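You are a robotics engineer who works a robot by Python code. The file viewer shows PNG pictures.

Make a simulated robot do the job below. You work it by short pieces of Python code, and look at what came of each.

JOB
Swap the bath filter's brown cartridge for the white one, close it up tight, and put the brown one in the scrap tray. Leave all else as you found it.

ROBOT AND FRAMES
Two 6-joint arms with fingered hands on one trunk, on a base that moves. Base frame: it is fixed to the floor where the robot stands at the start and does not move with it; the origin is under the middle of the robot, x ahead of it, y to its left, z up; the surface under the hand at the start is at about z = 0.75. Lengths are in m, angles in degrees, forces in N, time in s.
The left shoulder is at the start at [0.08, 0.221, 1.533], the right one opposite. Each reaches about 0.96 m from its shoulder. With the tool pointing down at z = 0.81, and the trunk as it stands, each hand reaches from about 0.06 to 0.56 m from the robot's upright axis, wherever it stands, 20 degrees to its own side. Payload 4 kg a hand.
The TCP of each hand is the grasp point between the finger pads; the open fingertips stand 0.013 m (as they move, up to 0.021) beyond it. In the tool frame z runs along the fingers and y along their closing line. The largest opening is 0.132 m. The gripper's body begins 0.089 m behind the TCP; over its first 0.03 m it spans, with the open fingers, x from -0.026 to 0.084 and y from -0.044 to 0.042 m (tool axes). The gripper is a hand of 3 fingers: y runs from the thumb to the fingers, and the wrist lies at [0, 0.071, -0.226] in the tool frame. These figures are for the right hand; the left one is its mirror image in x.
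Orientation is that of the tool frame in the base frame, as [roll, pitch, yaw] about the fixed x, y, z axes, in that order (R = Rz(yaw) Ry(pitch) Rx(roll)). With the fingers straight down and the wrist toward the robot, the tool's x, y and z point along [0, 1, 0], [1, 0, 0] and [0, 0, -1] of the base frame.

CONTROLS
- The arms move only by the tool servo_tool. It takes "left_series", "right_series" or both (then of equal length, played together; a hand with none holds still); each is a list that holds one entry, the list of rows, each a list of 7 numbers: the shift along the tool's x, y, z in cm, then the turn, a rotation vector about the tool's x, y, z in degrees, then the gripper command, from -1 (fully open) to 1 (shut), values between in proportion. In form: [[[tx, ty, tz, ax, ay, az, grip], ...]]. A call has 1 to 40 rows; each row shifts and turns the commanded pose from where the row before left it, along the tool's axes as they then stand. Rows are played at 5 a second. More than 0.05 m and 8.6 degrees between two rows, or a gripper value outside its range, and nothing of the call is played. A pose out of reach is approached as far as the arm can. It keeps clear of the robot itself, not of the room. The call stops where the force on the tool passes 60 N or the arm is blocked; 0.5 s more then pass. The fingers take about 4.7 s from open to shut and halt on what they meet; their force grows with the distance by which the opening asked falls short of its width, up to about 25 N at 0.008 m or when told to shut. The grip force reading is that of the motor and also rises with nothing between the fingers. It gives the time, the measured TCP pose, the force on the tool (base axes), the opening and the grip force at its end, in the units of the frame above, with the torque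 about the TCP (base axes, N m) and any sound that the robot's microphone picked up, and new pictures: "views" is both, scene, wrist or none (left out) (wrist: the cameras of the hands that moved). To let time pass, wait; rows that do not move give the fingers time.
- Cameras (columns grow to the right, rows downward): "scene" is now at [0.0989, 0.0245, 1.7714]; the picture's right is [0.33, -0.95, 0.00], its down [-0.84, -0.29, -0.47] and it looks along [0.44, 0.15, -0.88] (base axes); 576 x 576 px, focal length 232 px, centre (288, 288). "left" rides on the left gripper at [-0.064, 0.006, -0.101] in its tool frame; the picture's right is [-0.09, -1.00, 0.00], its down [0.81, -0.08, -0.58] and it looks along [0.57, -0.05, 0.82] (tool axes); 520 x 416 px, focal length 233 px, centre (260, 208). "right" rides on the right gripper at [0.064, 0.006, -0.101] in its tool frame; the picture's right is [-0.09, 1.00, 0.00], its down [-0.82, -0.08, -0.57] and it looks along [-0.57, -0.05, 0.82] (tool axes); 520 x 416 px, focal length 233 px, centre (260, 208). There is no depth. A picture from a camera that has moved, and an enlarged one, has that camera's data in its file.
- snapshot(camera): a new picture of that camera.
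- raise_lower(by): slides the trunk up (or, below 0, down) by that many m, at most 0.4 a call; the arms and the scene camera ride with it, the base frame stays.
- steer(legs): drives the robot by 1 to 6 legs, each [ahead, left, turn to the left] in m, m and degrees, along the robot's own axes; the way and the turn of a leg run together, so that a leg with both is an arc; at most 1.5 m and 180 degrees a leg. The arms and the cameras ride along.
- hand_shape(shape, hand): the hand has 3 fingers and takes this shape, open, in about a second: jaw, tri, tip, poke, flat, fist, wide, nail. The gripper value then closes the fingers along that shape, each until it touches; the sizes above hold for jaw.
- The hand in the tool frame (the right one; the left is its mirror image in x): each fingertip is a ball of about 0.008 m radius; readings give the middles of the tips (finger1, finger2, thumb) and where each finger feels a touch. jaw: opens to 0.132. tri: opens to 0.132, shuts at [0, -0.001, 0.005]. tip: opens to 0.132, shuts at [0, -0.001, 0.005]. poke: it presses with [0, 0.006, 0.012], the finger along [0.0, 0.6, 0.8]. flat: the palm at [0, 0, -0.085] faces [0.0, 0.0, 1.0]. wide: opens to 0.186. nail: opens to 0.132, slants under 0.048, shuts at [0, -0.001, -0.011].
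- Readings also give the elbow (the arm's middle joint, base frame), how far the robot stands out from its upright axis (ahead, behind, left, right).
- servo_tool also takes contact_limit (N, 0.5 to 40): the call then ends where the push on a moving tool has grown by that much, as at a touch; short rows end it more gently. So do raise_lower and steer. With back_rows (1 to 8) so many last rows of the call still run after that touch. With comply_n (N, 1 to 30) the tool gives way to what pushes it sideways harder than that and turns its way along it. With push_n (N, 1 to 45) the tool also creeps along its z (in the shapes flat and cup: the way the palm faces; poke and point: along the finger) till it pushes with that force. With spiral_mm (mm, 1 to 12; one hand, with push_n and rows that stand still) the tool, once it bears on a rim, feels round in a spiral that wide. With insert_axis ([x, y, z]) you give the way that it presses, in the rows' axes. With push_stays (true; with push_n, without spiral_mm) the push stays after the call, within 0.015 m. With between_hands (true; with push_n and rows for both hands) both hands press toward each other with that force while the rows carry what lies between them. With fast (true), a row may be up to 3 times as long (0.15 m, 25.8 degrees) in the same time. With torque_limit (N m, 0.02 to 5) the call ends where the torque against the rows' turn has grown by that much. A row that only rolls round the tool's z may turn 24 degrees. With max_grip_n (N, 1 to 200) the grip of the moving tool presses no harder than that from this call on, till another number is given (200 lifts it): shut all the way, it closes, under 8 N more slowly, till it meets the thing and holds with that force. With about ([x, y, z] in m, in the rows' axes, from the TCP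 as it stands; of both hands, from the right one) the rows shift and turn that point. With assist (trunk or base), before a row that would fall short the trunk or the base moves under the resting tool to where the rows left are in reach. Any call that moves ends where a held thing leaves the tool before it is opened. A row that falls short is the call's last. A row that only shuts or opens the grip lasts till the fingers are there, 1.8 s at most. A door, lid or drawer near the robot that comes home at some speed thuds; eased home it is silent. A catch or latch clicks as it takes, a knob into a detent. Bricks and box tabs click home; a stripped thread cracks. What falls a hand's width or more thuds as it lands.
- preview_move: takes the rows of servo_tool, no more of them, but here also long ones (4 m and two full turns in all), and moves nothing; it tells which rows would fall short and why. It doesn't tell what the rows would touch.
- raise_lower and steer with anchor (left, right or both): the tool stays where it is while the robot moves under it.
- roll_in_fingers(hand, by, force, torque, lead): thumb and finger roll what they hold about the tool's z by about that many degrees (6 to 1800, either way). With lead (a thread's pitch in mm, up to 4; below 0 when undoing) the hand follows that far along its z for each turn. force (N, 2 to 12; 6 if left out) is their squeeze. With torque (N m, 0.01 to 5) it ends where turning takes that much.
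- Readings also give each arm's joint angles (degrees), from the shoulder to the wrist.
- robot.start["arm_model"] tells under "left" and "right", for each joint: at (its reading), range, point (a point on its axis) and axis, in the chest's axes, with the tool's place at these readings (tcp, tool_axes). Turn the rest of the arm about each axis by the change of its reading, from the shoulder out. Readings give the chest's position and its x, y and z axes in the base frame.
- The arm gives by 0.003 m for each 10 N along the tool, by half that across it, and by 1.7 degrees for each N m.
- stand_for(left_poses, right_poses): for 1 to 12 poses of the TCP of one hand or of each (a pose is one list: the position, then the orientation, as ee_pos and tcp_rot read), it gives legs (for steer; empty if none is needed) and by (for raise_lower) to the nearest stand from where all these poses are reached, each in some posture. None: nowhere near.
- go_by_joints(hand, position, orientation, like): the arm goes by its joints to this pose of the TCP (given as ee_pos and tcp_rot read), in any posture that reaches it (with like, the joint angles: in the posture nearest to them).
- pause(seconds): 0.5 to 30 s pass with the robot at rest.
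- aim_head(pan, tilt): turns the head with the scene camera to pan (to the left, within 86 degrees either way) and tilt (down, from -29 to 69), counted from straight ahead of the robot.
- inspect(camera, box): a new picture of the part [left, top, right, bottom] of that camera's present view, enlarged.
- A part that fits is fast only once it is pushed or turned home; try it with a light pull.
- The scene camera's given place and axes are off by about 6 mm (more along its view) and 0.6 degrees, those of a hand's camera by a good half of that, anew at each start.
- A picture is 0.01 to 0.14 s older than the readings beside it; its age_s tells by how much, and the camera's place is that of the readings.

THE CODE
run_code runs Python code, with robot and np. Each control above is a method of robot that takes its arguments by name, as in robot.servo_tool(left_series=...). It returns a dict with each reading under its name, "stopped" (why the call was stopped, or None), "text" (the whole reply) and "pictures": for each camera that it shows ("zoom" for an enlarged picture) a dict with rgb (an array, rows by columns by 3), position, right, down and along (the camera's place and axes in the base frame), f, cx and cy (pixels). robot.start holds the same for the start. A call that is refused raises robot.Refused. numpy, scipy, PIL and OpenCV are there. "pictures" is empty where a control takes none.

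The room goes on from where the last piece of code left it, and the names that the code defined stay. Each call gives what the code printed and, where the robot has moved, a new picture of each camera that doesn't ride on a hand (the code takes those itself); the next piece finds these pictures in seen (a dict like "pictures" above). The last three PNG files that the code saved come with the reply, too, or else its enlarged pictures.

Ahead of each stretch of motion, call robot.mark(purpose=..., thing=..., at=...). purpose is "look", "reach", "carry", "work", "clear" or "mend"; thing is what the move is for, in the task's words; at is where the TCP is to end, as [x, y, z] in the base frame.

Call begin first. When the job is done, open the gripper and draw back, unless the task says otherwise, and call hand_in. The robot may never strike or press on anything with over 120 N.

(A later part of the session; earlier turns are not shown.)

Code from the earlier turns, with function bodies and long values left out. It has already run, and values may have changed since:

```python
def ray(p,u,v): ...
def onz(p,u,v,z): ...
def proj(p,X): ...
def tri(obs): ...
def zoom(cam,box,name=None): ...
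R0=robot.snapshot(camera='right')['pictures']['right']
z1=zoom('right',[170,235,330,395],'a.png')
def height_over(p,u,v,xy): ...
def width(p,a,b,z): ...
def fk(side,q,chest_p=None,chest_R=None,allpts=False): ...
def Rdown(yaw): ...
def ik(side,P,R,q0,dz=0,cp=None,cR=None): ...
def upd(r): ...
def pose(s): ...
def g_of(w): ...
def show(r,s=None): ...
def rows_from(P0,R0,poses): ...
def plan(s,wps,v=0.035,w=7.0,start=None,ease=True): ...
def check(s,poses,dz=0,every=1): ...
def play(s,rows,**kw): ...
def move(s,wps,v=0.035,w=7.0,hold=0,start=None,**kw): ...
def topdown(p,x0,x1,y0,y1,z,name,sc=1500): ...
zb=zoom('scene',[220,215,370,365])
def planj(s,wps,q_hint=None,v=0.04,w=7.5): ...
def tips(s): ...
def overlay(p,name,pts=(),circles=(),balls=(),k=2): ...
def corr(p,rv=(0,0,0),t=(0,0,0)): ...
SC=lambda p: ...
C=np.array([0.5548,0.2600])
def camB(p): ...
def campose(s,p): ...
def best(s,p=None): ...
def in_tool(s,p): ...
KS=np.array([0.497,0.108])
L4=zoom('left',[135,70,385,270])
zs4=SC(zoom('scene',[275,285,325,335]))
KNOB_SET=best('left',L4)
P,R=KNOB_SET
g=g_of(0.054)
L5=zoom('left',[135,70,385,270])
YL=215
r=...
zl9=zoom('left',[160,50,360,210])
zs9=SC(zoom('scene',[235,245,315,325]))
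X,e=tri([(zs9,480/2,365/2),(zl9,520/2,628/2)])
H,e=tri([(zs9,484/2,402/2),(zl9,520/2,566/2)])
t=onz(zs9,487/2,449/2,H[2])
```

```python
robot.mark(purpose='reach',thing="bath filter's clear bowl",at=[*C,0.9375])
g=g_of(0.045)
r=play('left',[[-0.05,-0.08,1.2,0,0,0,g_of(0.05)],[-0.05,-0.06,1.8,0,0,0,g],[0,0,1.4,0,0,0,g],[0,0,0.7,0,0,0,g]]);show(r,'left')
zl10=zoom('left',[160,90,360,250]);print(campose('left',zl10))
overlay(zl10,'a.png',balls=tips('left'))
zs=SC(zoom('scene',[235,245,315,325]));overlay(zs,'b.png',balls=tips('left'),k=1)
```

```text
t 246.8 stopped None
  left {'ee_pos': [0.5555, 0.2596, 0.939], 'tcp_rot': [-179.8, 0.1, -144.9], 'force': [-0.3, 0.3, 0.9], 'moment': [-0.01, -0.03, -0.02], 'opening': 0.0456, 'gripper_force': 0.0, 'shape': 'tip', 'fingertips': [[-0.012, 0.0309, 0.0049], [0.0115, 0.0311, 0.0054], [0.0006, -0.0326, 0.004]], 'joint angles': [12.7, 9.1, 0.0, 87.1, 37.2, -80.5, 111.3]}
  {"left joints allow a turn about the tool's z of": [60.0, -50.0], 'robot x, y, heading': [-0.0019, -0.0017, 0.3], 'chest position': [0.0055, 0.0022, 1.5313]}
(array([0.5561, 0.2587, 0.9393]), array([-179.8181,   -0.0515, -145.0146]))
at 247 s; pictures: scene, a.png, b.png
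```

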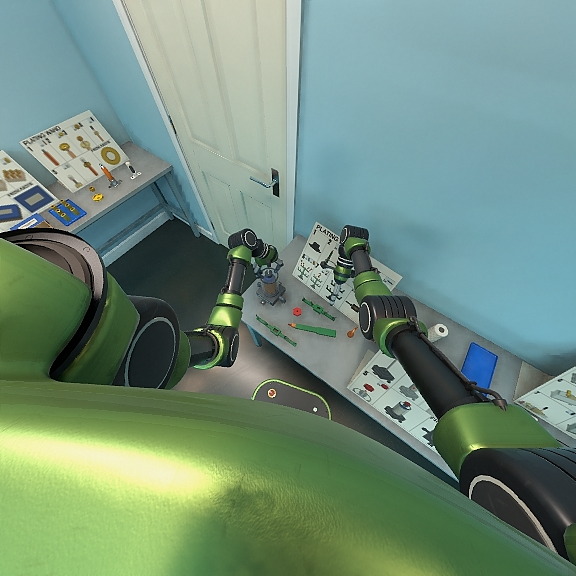

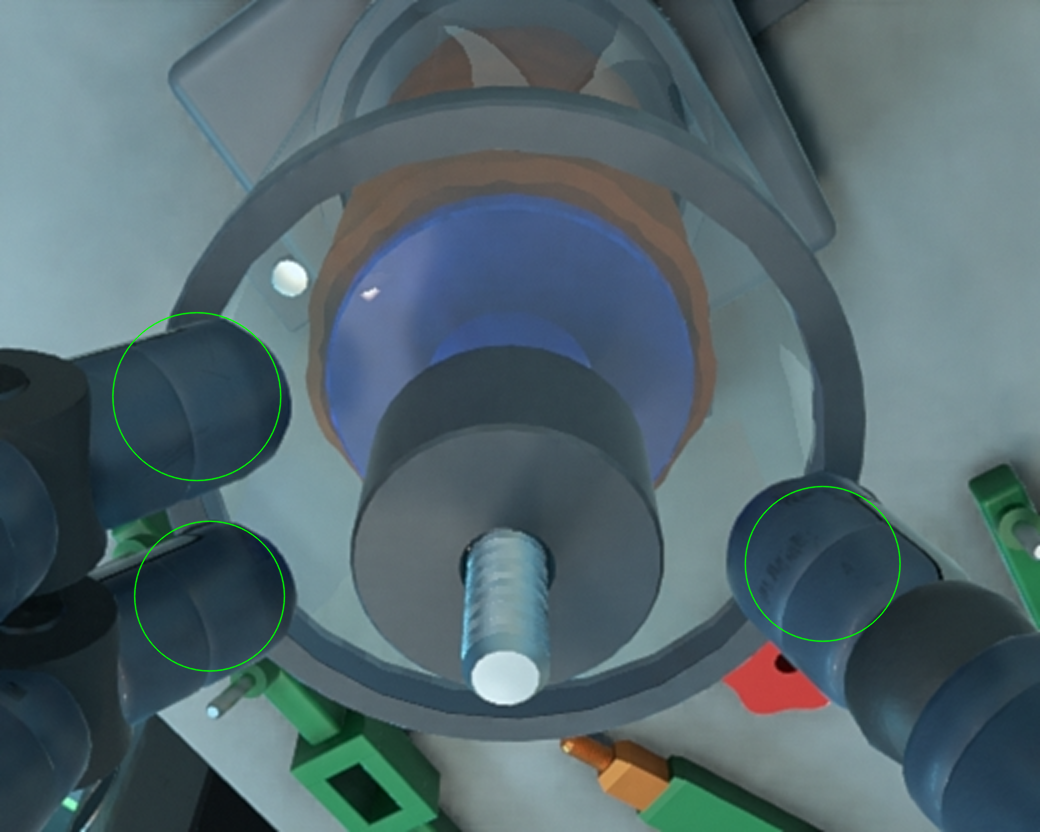

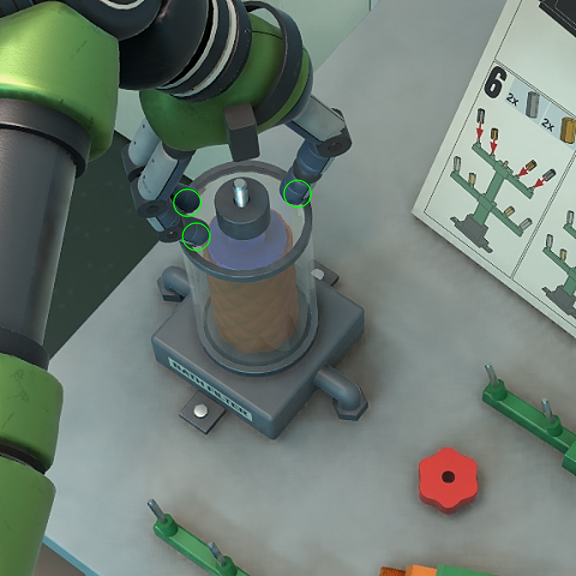

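```python
r=play('left',[[0,-0.03,0.12,0,0,0,g_of(0.036)],[0,0,0,0,0,0,1],[0,0,0,0,0,0,1]],max_grip_n=18);show(r,'left')
zl11=zoom('left',[160,90,360,250]);print(campose('left',zl11))
L11=robot.snapshot(camera='left')['pictures']['left']
BOWL_GRASP=best('left',zl11)
overlay(zl11,'a.png',balls=tips('left'))
```

```text
t 248.5 stopped None
  left {'ee_pos': [0.5552, 0.2591, 0.9395], 'tcp_rot': [-179.9, 0.2, -144.9], 'force': [0.7, -0.2, 0.3], 'mean force': [0.11, -0.16, 0.29], 'moment': [0.02, 0.01, -0.01], 'opening': 0.0244, 'gripper_force': 12.0, 'shape': 'tip', 'fingertips': [[-0.0127, 0.0176, 0.0058], [0.0119, 0.02, 0.0047], [-0.0002, -0.02, 0.0037]], 'touch': [[-0.0077, 0.0145, 0.0047], [0.0078, 0.0154, 0.0062], [0.0004, -0.0135, 0.0029]], 'joint angles': [12.6, 9.1, 0.0, 86.9, 37.1, -80.3, 111.2]}
  {"left joints allow a turn about the tool's z of": [60.0, -50.0], 'robot x, y, heading': [-0.0019, -0.0017, 0.3], 'chest position': [0.0056, 0.002, 1.5313]}
(array([0.556 , 0.2582, 0.9389]), array([-179.8443,   -0.0218, -145.0193]))
at 249 s; pictures: scene, a.png
```

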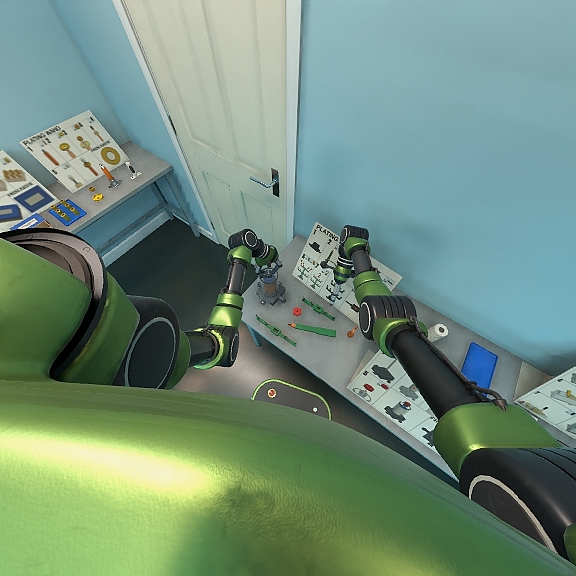

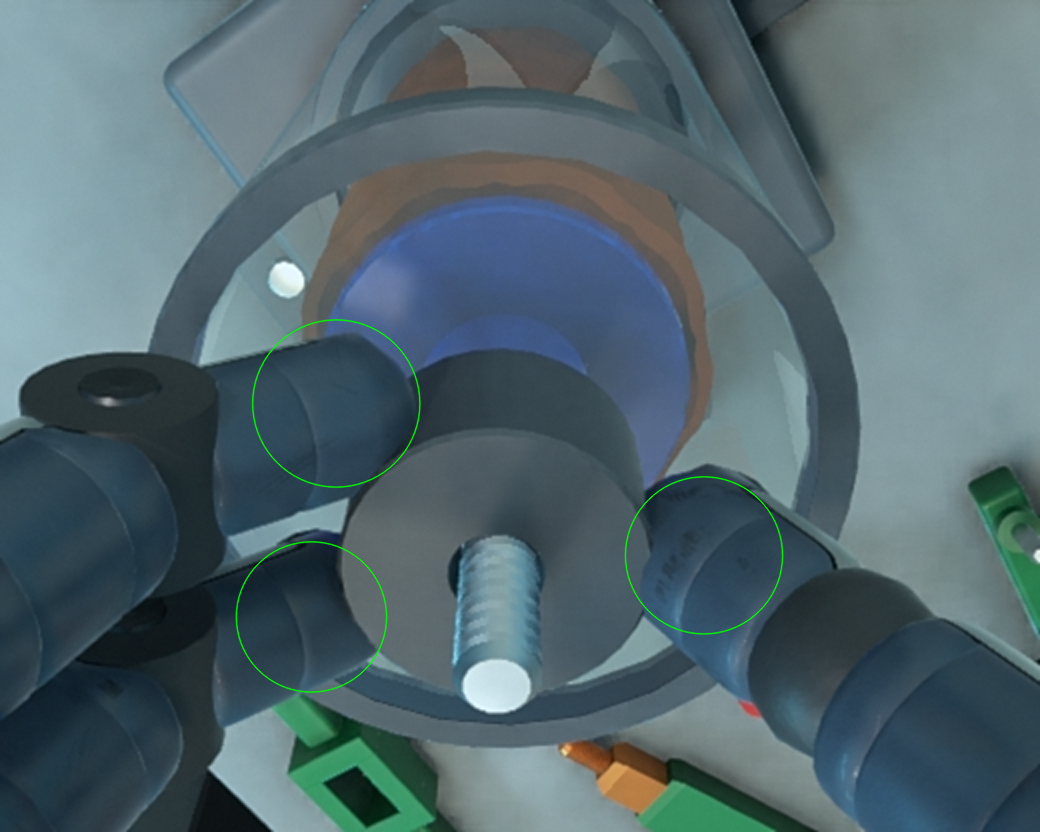

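```python
BS=np.array([0.452,0.343])
robot.mark(purpose='carry',thing="bath filter's clear bowl",at=[*BS,0.905])
P,R=best('left',zl11)
rows=rows_from(P,R,[(P+[0,0,z],R,1) for z in (0.002,0.005,0.01,0.015,0.02,0.025,0.03,0.035,0.04,0.045,0.05)])
r=play('left',rows,contact_limit=10);show(r,'left')
zl12=zoom('left',[160,90,360,250]);print(campose('left',zl12))
overlay(zl12,'a.png',balls=tips('left'))
zs12=SC(zoom('scene',[230,235,320,325]));overlay(zs12,'b.png',balls=tips('left'),k=2,circles=[([*BS,0.751],0.041)])
```

```text
t 251.3 stopped None
  left {'ee_pos': [0.5566, 0.2596, 0.9887], 'tcp_rot': [-179.8, 0.1, -144.9], 'force': [0.3, 0.0, -1.9], 'moment': [0.0, 0.0, -0.02], 'opening': 0.0245, 'gripper_force': 18.4, 'shape': 'tip', 'fingertips': [[-0.0127, 0.0176, 0.0058], [0.0119, 0.02, 0.0047], [0.0002, -0.0198, 0.003]], 'touch': [[-0.0083, 0.0139, 0.0049], [0.0083, 0.0149, 0.0055], [0.0002, -0.0133, 0.0031]], 'joint angles': [12.6, 9.7, 0.0, 94.3, 36.6, -86.7, 116.0]}
  {"left joints allow a turn about the tool's z of": [50.0, -50.0], 'robot x, y, heading': [-0.0019, -0.0017, 0.3], 'chest position': [0.0058, 0.0023, 1.5313]}
(array([0.5567, 0.2588, 0.9871]), array([-179.7778,   -0.019 , -144.9571]))
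at 251 s; pictures: scene, a.png, b.png
```

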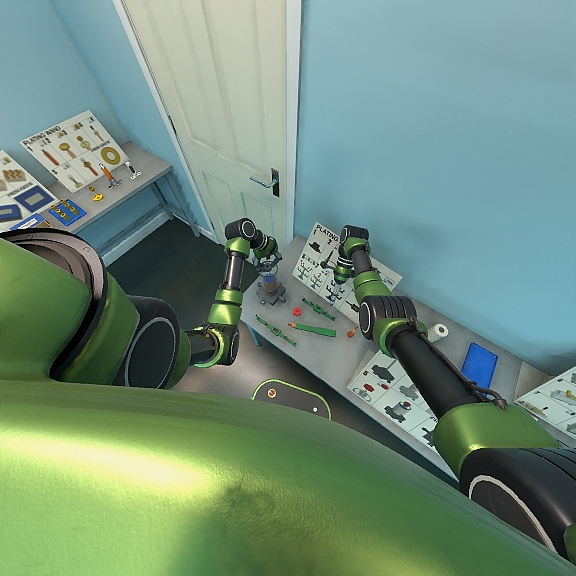

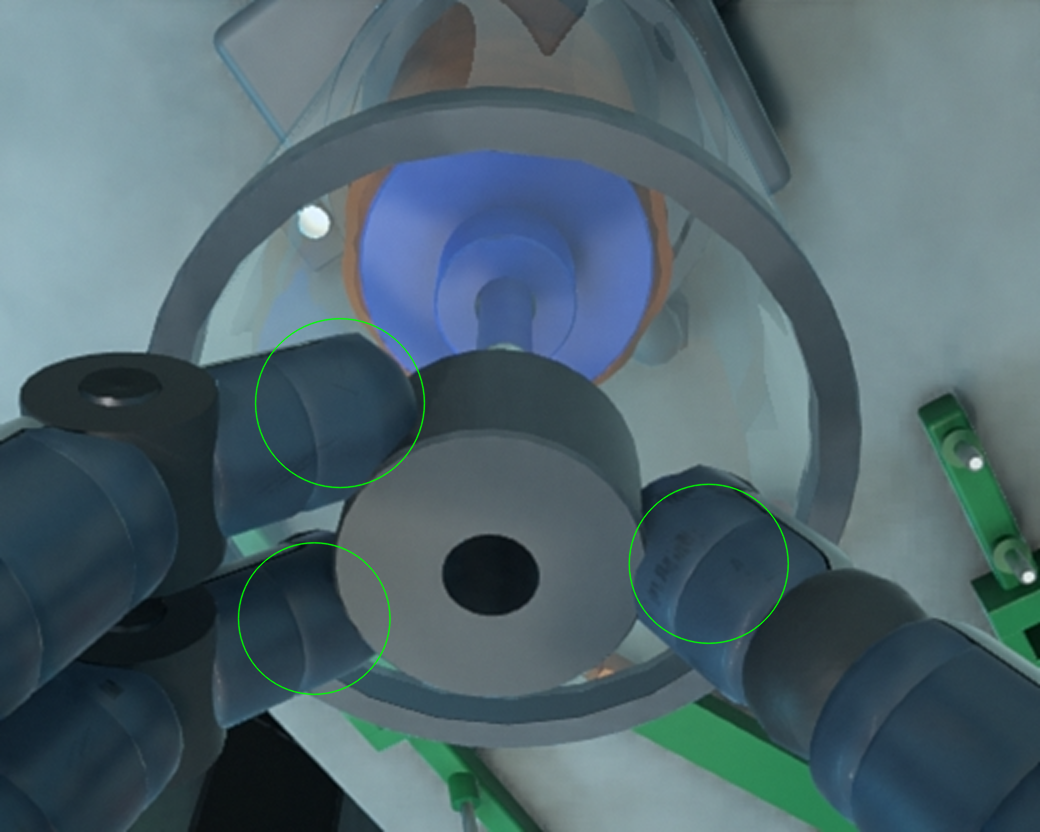

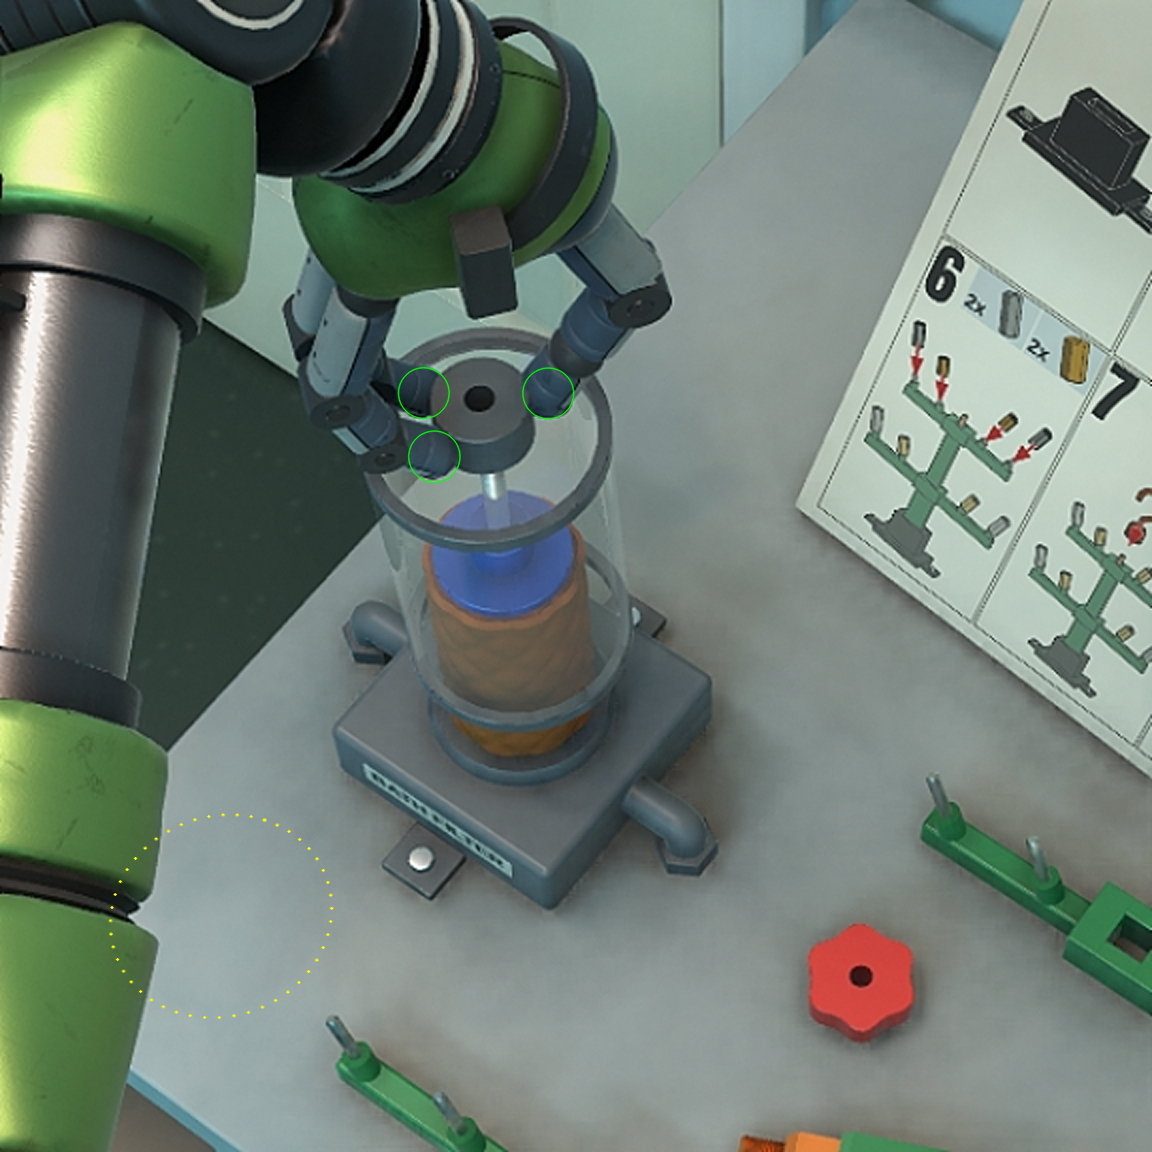

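```python
P,R=best('left',zl12)
rows,poses=plan('left',[([P[0],P[1],1.13],Rdown(222),1),([P[0]-0.006,P[1]+0.005,1.143],Rdown(226),1),([0.485,0.317,1.135],Rdown(242),1),([*BS,1.04],Rdown(242),1),([*BS,0.925],Rdown(242),1)],v=0.022,w=5,start=(P,R))
check('left',poses,every=2)
print(robot.preview_move(left_series=[rows])['text'])
print([onz(SC(zb),*proj(zb,[x,y,0.75]),0.751) for x,y in ((0.408,0.427),(0.955,0.258),(0.34,0.2))])
```

```text
0 [0.5567 0.2592 0.9969] [ 13  10   0  95  37 -87 117] 0.0
2 [0.5567 0.2592 1.0374] [ 12  11   0 100  36 -92 122] 0.0
4 [0.5567 0.2592 1.0797] [ 12  13   0 105  35 -96 128] 0.0
6 [0.5567 0.2592 1.1173] [  12   15    0  109   35 -100  133] 0.0
8 [0.5458 0.2682 1.1429] [  13   15    0  114   33 -102  140] 0.0
10 [0.51   0.2971 1.1398] [  17   10    0  121   31 -102  143] 0.0
12 [0.4812 0.32   1.1327] [  21    6    0  125   30 -101  144] 0.0
14 [0.4632 0.3342 1.0997] [ 25   2   0 123  31 -97 139] 0.0
16 [0.4526 0.3425 1.0521] [ 27  -2   0 119  32 -91 134] 0.0
18 [0.452  0.343  1.0109] [ 27  -4   0 114  32 -85 130] 0.0
20 [0.452  0.343  0.9692] [ 27  -5   0 108  32 -79 126] 0.0
22 [0.452  0.343  0.9326] [ 27  -6   0 102  33 -74 123] 0.0
23 [0.452 0.343 0.925] [ 27  -6   0 101  33 -73 122] 0.0
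every row is in reach
left fingertips at the last pose, as now bent (base frame): [[0.441, 0.363, 0.921], [0.428, 0.342, 0.921], [0.468, 0.335, 0.923]]
[array([0.4086, 0.4194, 0.751 ]), array([0.9546, 0.2496, 0.751 ]), array([0.3405, 0.1934, 0.751 ])]
at 251 s; pictures: scene
```

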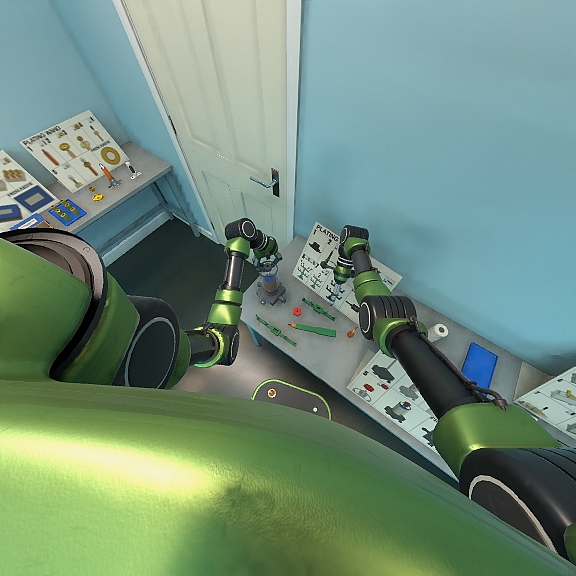

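```python
rows,poses=plan('left',[([P[0],P[1],1.13],Rdown(220),1),([P[0]-0.006,P[1]+0.005,1.145],Rdown(223),1),([0.485,0.317,1.135],Rdown(231),1),([*BS,1.04],Rdown(228),1),([*BS,0.925],Rdown(222),1)],v=0.022,w=5,start=(P,R))
pv=robot.preview_move(left_series=[rows])['text'];print(pv);assert pv.startswith('every')
r=play('left',rows);show(r,'left')
L13=robot.snapshot(camera='left')['pictures']['left'];print(campose('left',L13))
overlay(L13,'a.png',balls=tips('left'))
zs13=SC(zoom('scene',[220,250,310,340]));overlay(zs13,'b.png',balls=tips('left'),k=2)
```

```text
every row is in reach
left fingertips at the last pose, as now bent (base frame): [[0.448, 0.365, 0.921], [0.429, 0.35, 0.921], [0.464, 0.33, 0.923]]
t 256.8 stopped None
  left {'ee_pos': [0.4507, 0.3441, 0.9261], 'tcp_rot': [179.7, 0.1, -137.9], 'force': [0.1, -0.6, -2.9], 'moment': [-0.01, -0.01, 0.01], 'opening': 0.0242, 'gripper_force': 17.3, 'shape': 'tip', 'fingertips': [[-0.0122, 0.018, 0.0043], [0.0122, 0.0195, 0.0051], [0.0005, -0.0204, 0.0034]], 'touch': [[-0.0079, 0.012, 0.004], [0.0082, 0.0146, 0.0053], [0.0001, -0.0134, 0.0032]], 'joint angles': [28.5, -2.5, 0.0, 98.4, 38.5, -85.8, 104.1]}
  {"left joints allow a turn about the tool's z of": [50.0, -60.0], 'robot x, y, heading': [-0.0019, -0.0017, 0.3], 'chest position': [0.0057, 0.0019, 1.5336]}
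(array([0.4511, 0.3436, 0.9252]), array([ 179.6811,   -0.0114, -137.9553]))
at 257 s; pictures: scene, a.png, b.png
```

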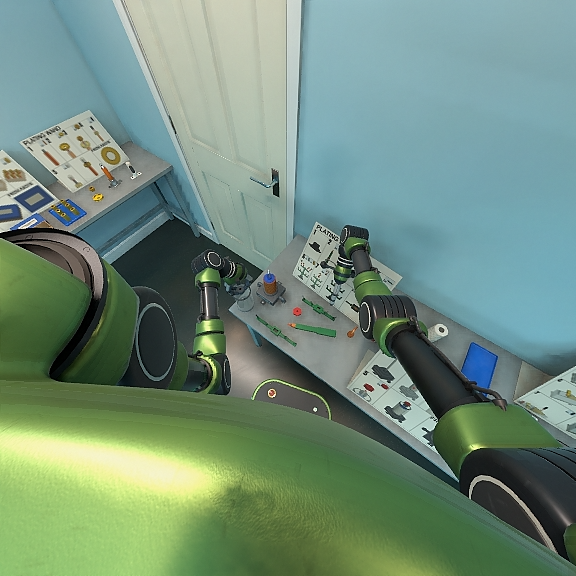

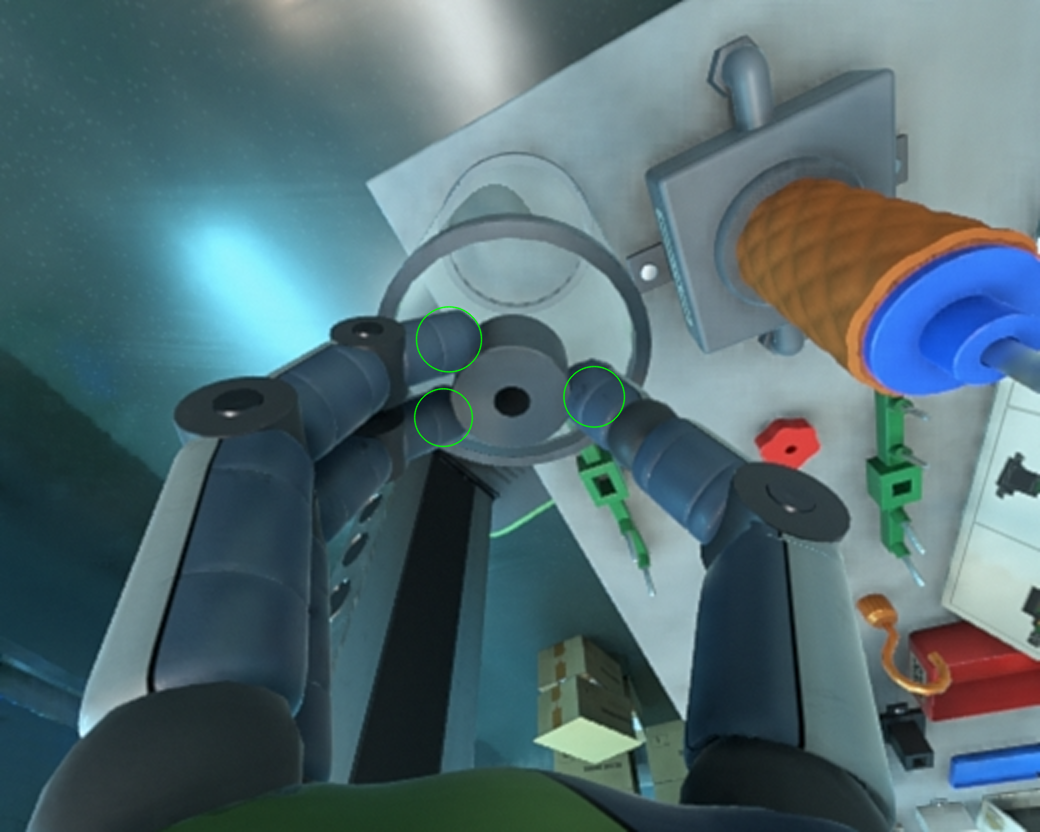

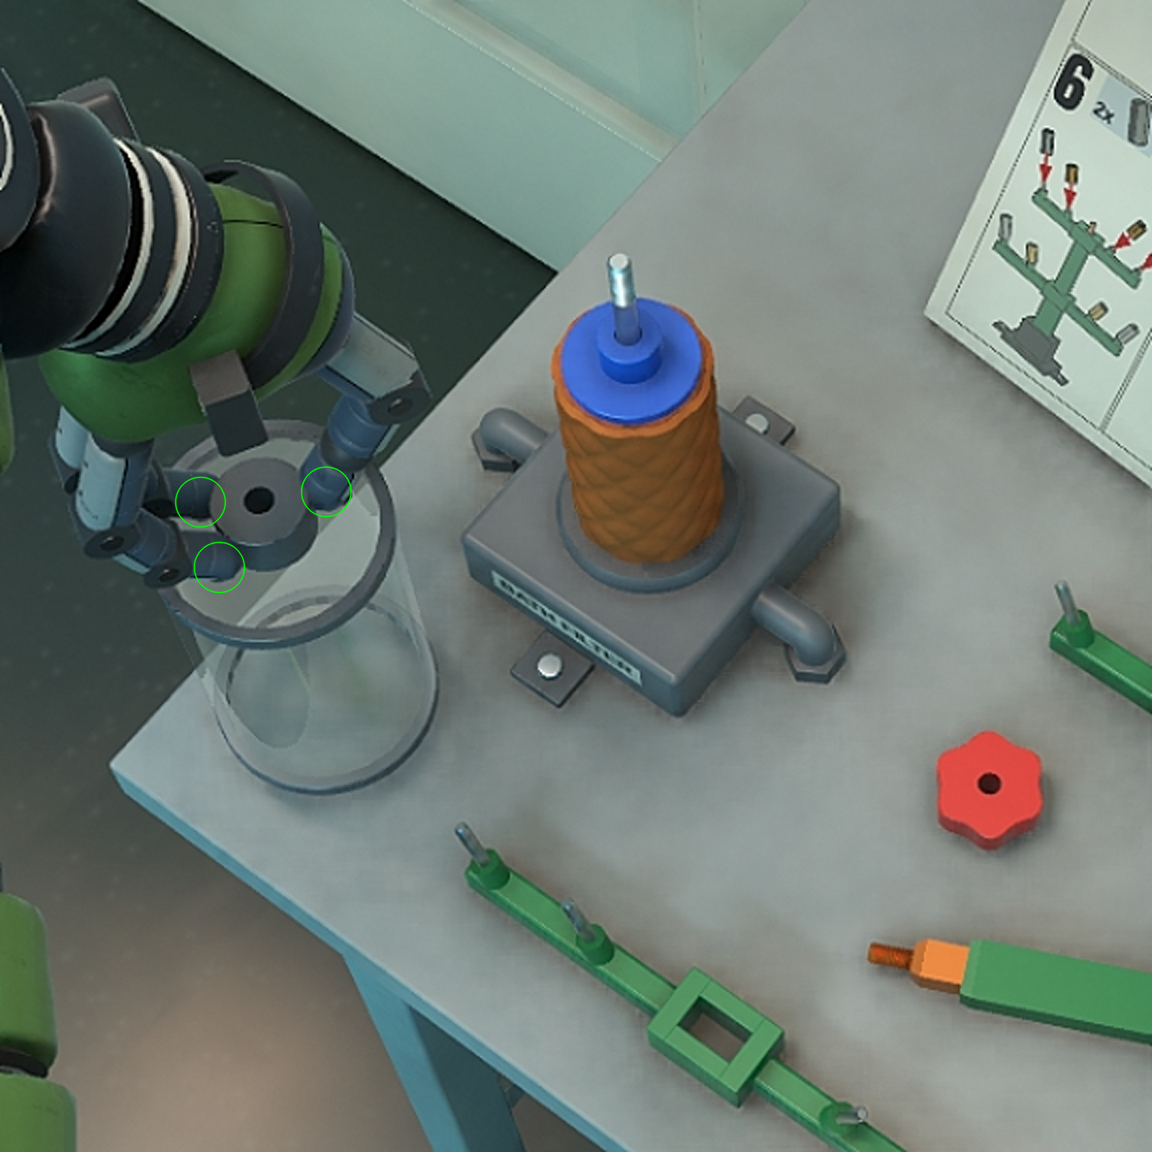

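```python
r=play('left',[[0,0,0.3,0,0,0,1]]*3+[[0,0,0.2,0,0,0,1]]*10,contact_limit=3.5);show(r,'left')
L14=robot.snapshot(camera='left')['pictures']['left'];print(campose('left',L14))
BOWL_SET=best('left',L14)
zt=zoom('left',[425,300,520,376]);overlay(zt,'a.png')
zc=zoom('left',[340,70,520,214]);overlay(zc,'b.png')
zs14=SC(zoom('scene',[249,262,291,304]));overlay(zs14,'c.png',k=2)
```

```text
t 259.7 stopped stopped in row 12 (left hand): the force on the tool changed by as much as was asked; the commanded pose now lies on the row's line, as far along as the tool got
  left {'ee_pos': [0.4503, 0.3433, 0.9031], 'tcp_rot': [179.7, 0.0, -137.9], 'force': [0.8, 0.8, -1.7], 'moment': [0.01, -0.02, -0.03], 'opening': 0.0246, 'gripper_force': 17.8, 'shape': 'tip', 'fingertips': [[-0.0122, 0.018, 0.0043], [0.0122, 0.0195, 0.0051], [0.0005, -0.0204, 0.0034]], 'touch': [[-0.0076, 0.0134, 0.0041], [0.0079, 0.0151, 0.005], [-0.0001, -0.014, 0.0029]], 'joint angles': [28.4, -2.5, 0.0, 94.8, 38.7, -82.9, 102.0]}
  {"left joints allow a turn about the tool's z of": [50.0, -60.0], 'robot x, y, heading': [-0.0019, -0.0017, 0.3], 'chest position': [0.006, 0.002, 1.5336], 'stopped in row 12 (left hand)': "the force on the tool changed by as much as was asked; the commanded pose now lies on the row's line, as far along as the tool got"}
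(array([0.4497, 0.3435, 0.9044]), array([ 179.6501,    0.0441, -137.9854]))
at 260 s; pictures: scene, a.png, b.png, c.png
```

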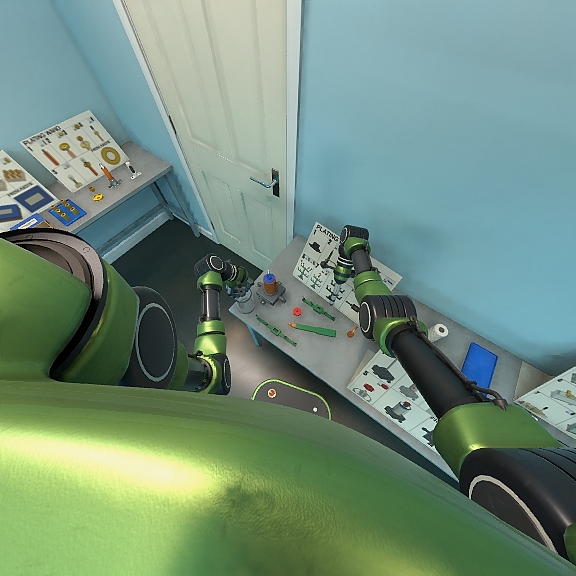

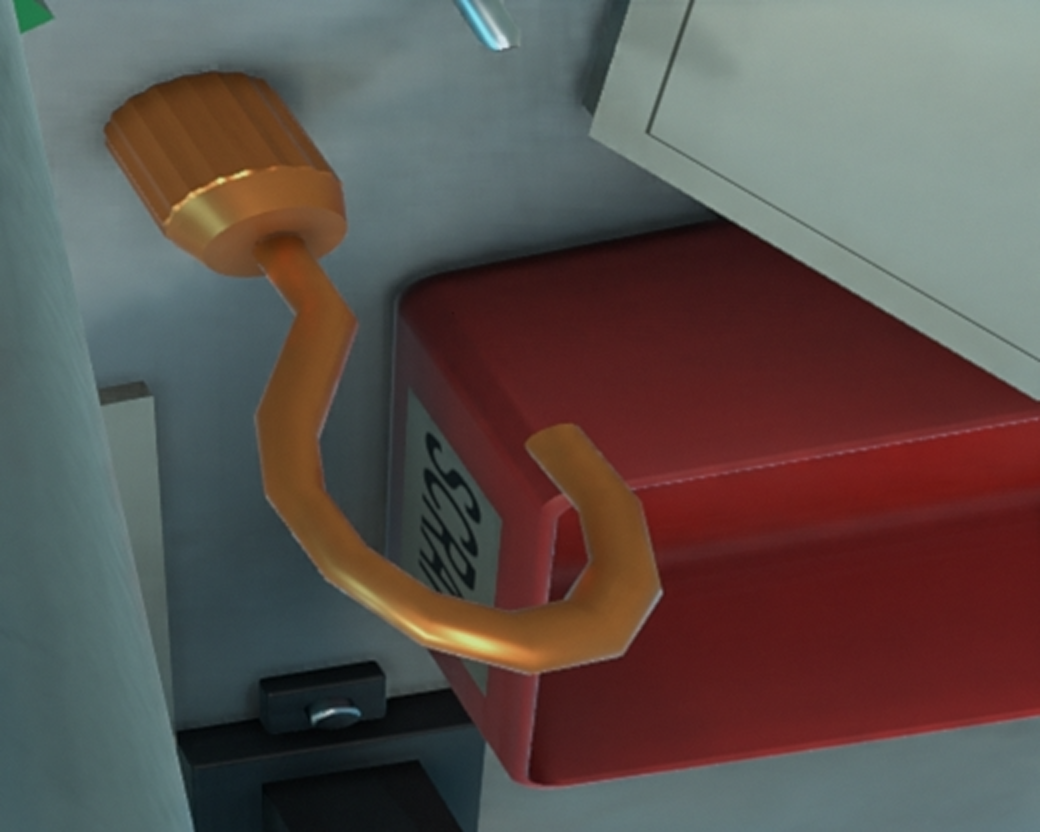

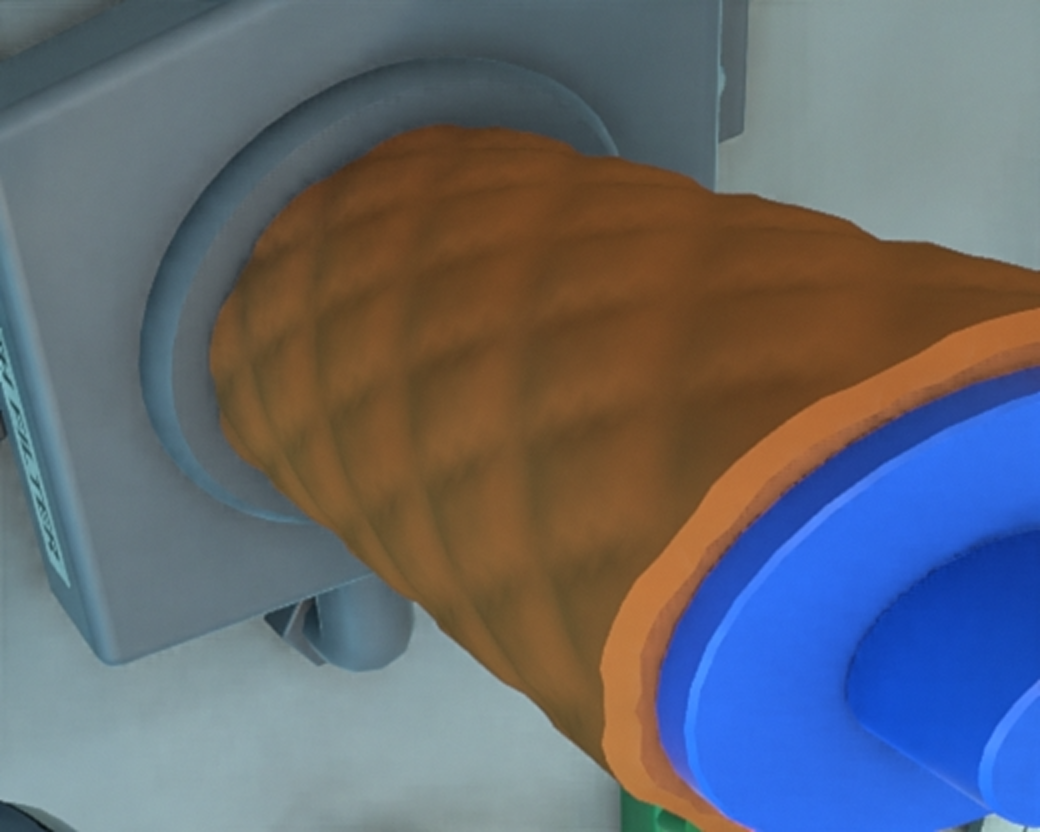

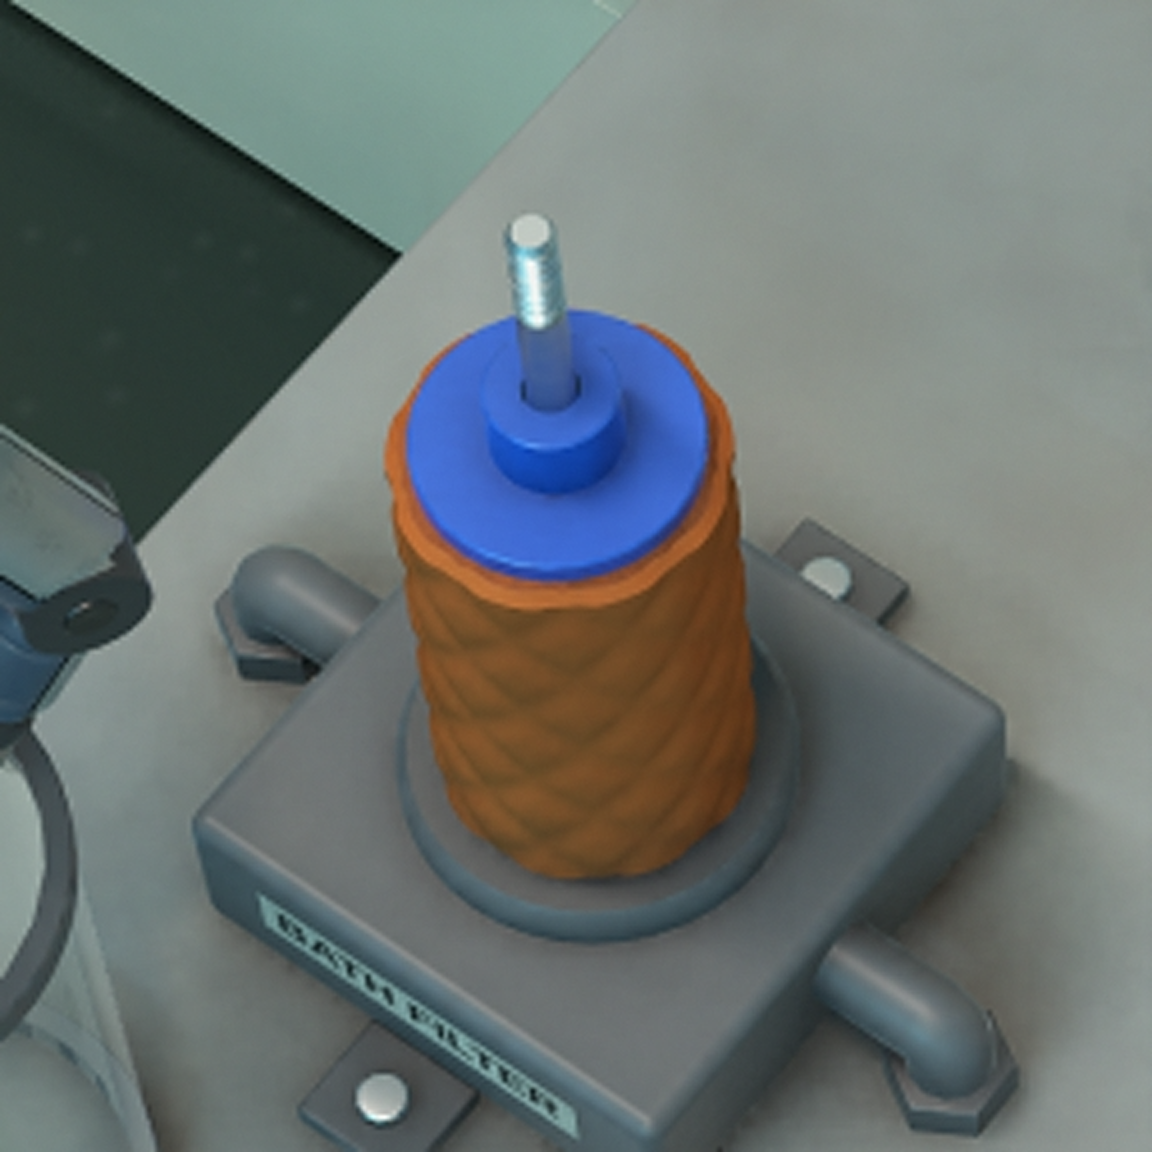

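```python
C=np.array([0.5553,0.2603])
for n,uv in dict(rodtop=(530,231),necktop=(551,388),flange=(557,438),carttop=(560,458),platform=(599,745)).items(): print(n,height_over(zs14,uv[0]/2,uv[1]/2,C))
print('neck',width(zs14,(482/2,390/2),(622/2,390/2),0.914),'flange',width(zs14,(406/2,440/2),(708/2,440/2),0.9),'cart',width(zs14,(385/2,458/2),(735/2,450/2),0.895),'hole',width(zs14,(521/2,390/2),(581/2,390/2),0.914))
print(tri([(zs14,551/2,388/2),(L13,997/2,352/2)]))
print('tray',tri([(zt,552/2,500/2),(z1,152,80)]),tri([(zt,530/2,782/2),(z1,138,203)]),tri([(zt,398/2,295/2),(z1,163,37)]),'card',tri([(zt,590/2,135/2),(R0,465/2,460/2)]))
robot.mark(purpose='clear',thing="bath filter's clear bowl",at=[*BS,0.93])
g=g_of(0.046)
r=play('left',[[0,0,0.08,0,0,0,1],[0,0,0,0,0,0,g]]);show(r,'left')
L15=zoom('left',[160,90,360,250]);overlay(L15,'c.png',k=1)
P,R=best('left',L15);BOWL_REL=(P,R)
robot.mark(purpose='reach',thing="bath filter's blue cap",at=[*C,0.985])
r=move('left',[(P+[0.001,-0.001,0.035],R,g),([0.49,0.312,0.99],Rdown(218),g),([0.545,0.267,0.997],Rdown(YL),g),([C[0],C[1]-0.001,0.985],Rdown(YL),g)],v=0.022,start=(P,R))
zl16=zoom('left',[160,50,360,210]);print(campose('left',zl16))
overlay(zl16,'a.png',balls=tips('left'))
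zs16=SC(zoom('scene',[220,245,310,335]));overlay(zs16,'b.png',balls=tips('left'),k=1)
```

```text
rodtop [0.5554 0.2601 0.9603]
necktop [0.5554 0.2601 0.9142]
flange [0.5554 0.2601 0.8987]
carttop [0.5554 0.2601 0.8924]
platform [0.5555 0.2599 0.7932]
neck 0.02188771131933382 flange 0.047783307128632144 cart 0.055599363089572876 hole 0.009380429439330665
(array([0.5528, 0.2601, 0.9133]), [np.float64(0.002718313727876921), np.float64(0.0027183137278770455)])
tray (array([ 0.4773, -0.2456,  0.7855]), [np.float64(0.000784437909867075), np.float64(0.0007844379098669263)]) (array([ 0.4379, -0.3791,  0.7849]), [np.float64(0.0007697212085296342), np.float64(0.0007697212085300036)]) (array([ 0.4767, -0.2471,  0.7474]), [np.float64(0.0015566828529615644), np.float64(0.0015566828529616058)]) card (array([ 0.5189, -0.2035,  0.7509]), [np.float64(0.0019609114419461325), np.float64(0.0019609114419461117)])
t 261.0 stopped None
  left {'ee_pos': [0.4517, 0.344, 0.9024], 'tcp_rot': [179.7, 0.0, -137.9], 'force': [0.3, 0.1, -0.5], 'moment': [-0.01, -0.02, 0.0], 'opening': 0.0469, 'gripper_force': 0.0, 'shape': 'tip', 'fingertips': [[-0.0121, 0.032, 0.0046], [0.0122, 0.0299, 0.0045], [0.0, -0.0306, 0.0034]], 'joint angles': [28.3, -2.4, 0.0, 94.5, 38.7, -82.7, 101.9]}
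  {"left joints allow a turn about the tool's z of": [50.0, -60.0], 'robot x, y, heading': [-0.0019, -0.0017, 0.3], 'chest position': [0.0056, 0.0017, 1.5336]}
t 263.8 stopped None
  left {'ee_pos': [0.5547, 0.2618, 0.9866], 'tcp_rot': [-179.9, 0.0, -145.1], 'force': [0.3, 0.2, -0.8], 'moment': [0.01, 0.02, 0.03], 'opening': 0.0469, 'gripper_force': 0.0, 'shape': 'tip', 'fingertips': [[-0.0121, 0.032, 0.0046], [0.0116, 0.0308, 0.0052], [-0.0002, -0.0312, 0.0047]], 'joint angles': [12.8, 9.7, 0.0, 94.0, 36.6, -86.8, 115.6]}
  {"left joints allow a turn about the tool's z of": [50.0, -50.0], 'robot x, y, heading': [-0.0019, -0.0017, 0.3], 'chest position': [0.0062, 0.0017, 1.5336]}
(array([0.5567, 0.2606, 0.9848]), array([-179.9945,   -0.0054, -145.0604]))
at 264 s; pictures: scene, c.png, a.png, b.png
```

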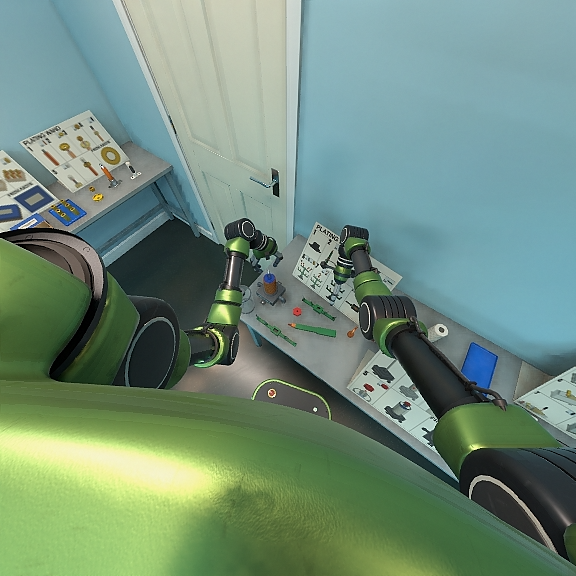

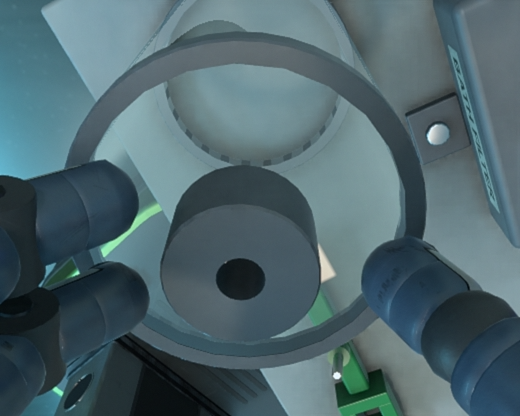

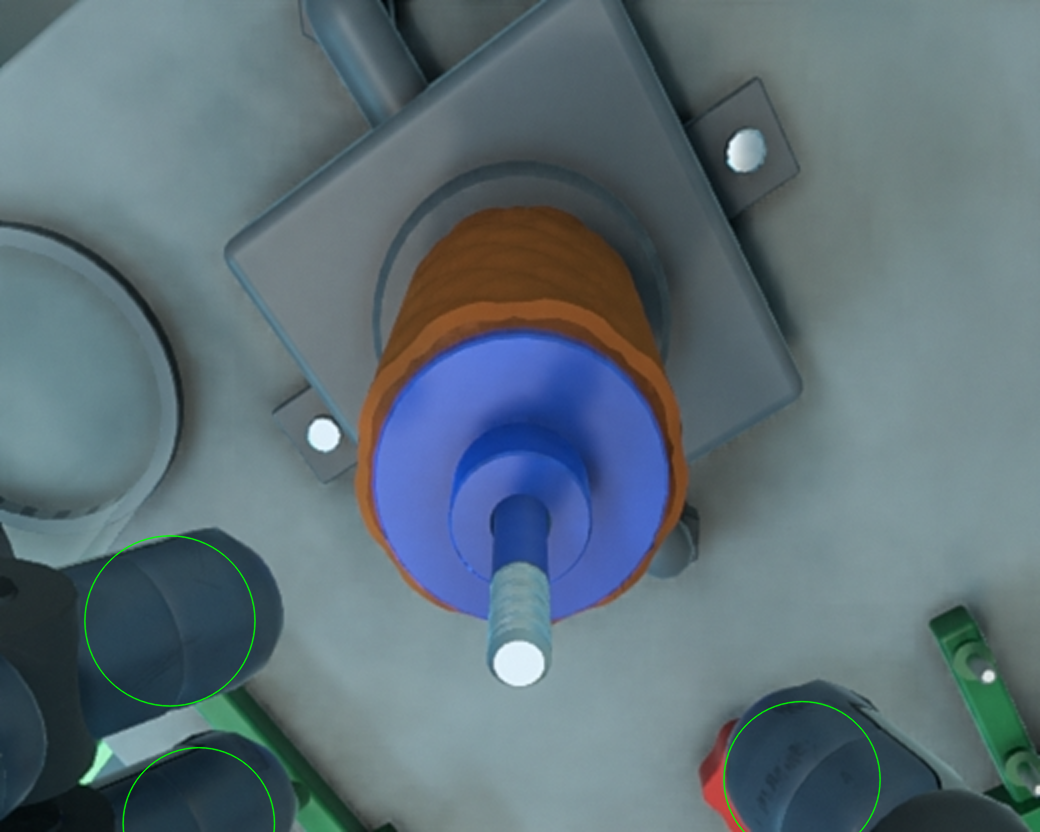

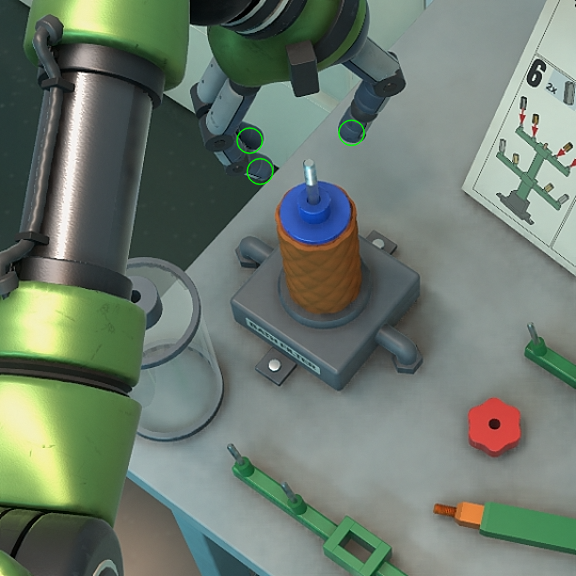

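```python
print('hub in hand',onz(in_tool('left',zl12),491/2,575/2,-0.0025))
P,R=best('left',zl16);zc_=campose('left',zl16)[0][2]
a=onz(in_tool('left',zl16),519/2,663/2,zc_-0.9605);b=onz(in_tool('left',zl16),521/2,520/2,zc_-0.914);print(a,b,P)
robot.mark(purpose='reach',thing="bath filter's blue cap",at=[*C,0.914])
d=(a+b)/2-[0.0002,0.0035,0];dz=P[2]-0.9145;print(d,dz)
g=g_of(0.036)
r=play('left',[[d[0]*100*f,d[1]*100*f,dz*100*w,0,0,0,g] for f,w in ((0.4,0.12),(0.4,0.25),(0.2,0.28),(0,0.2),(0,0.1),(0,0.05))]);show(r,'left')
zl17=zoom('left',[160,110,360,270]);print(campose('left',zl17))
overlay(zl17,'a.png',balls=tips('left'))
zs=SC(zoom('scene',[240,255,300,315]));overlay(zs,'b.png',balls=tips('left'),k=1)
```

```text
hub in hand [ 0.0006  0.0028 -0.0025]
[ 0.0013 -0.      0.0243] [ 0.002  -0.0004  0.0708] [0.5557 0.2612 0.9857]
[ 0.0015 -0.0037  0.0476] 0.07120345022000008
t 265.4 stopped None
  left {'ee_pos': [0.5555, 0.2566, 0.9144], 'tcp_rot': [-179.9, -0.1, -145.1], 'force': [-0.5, 0.4, 0.2], 'moment': [-0.02, 0.0, -0.01], 'opening': 0.0364, 'gripper_force': 0.0, 'shape': 'tip', 'fingertips': [[-0.0121, 0.0257, 0.0048], [0.0125, 0.0255, 0.005], [0.0003, -0.0266, 0.0041]], 'joint angles': [12.1, 9.4, 0.0, 82.4, 37.5, -76.9, 108.9]}
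  {"left joints allow a turn about the tool's z of": [70.0, -50.0], 'robot x, y, heading': [-0.0019, -0.0017, 0.3], 'chest position': [0.0062, 0.0016, 1.5336]}
(array([0.5572, 0.2556, 0.9144]), array([-179.9121,    0.0471, -145.0564]))
at 265 s; pictures: scene, a.png, b.png
```

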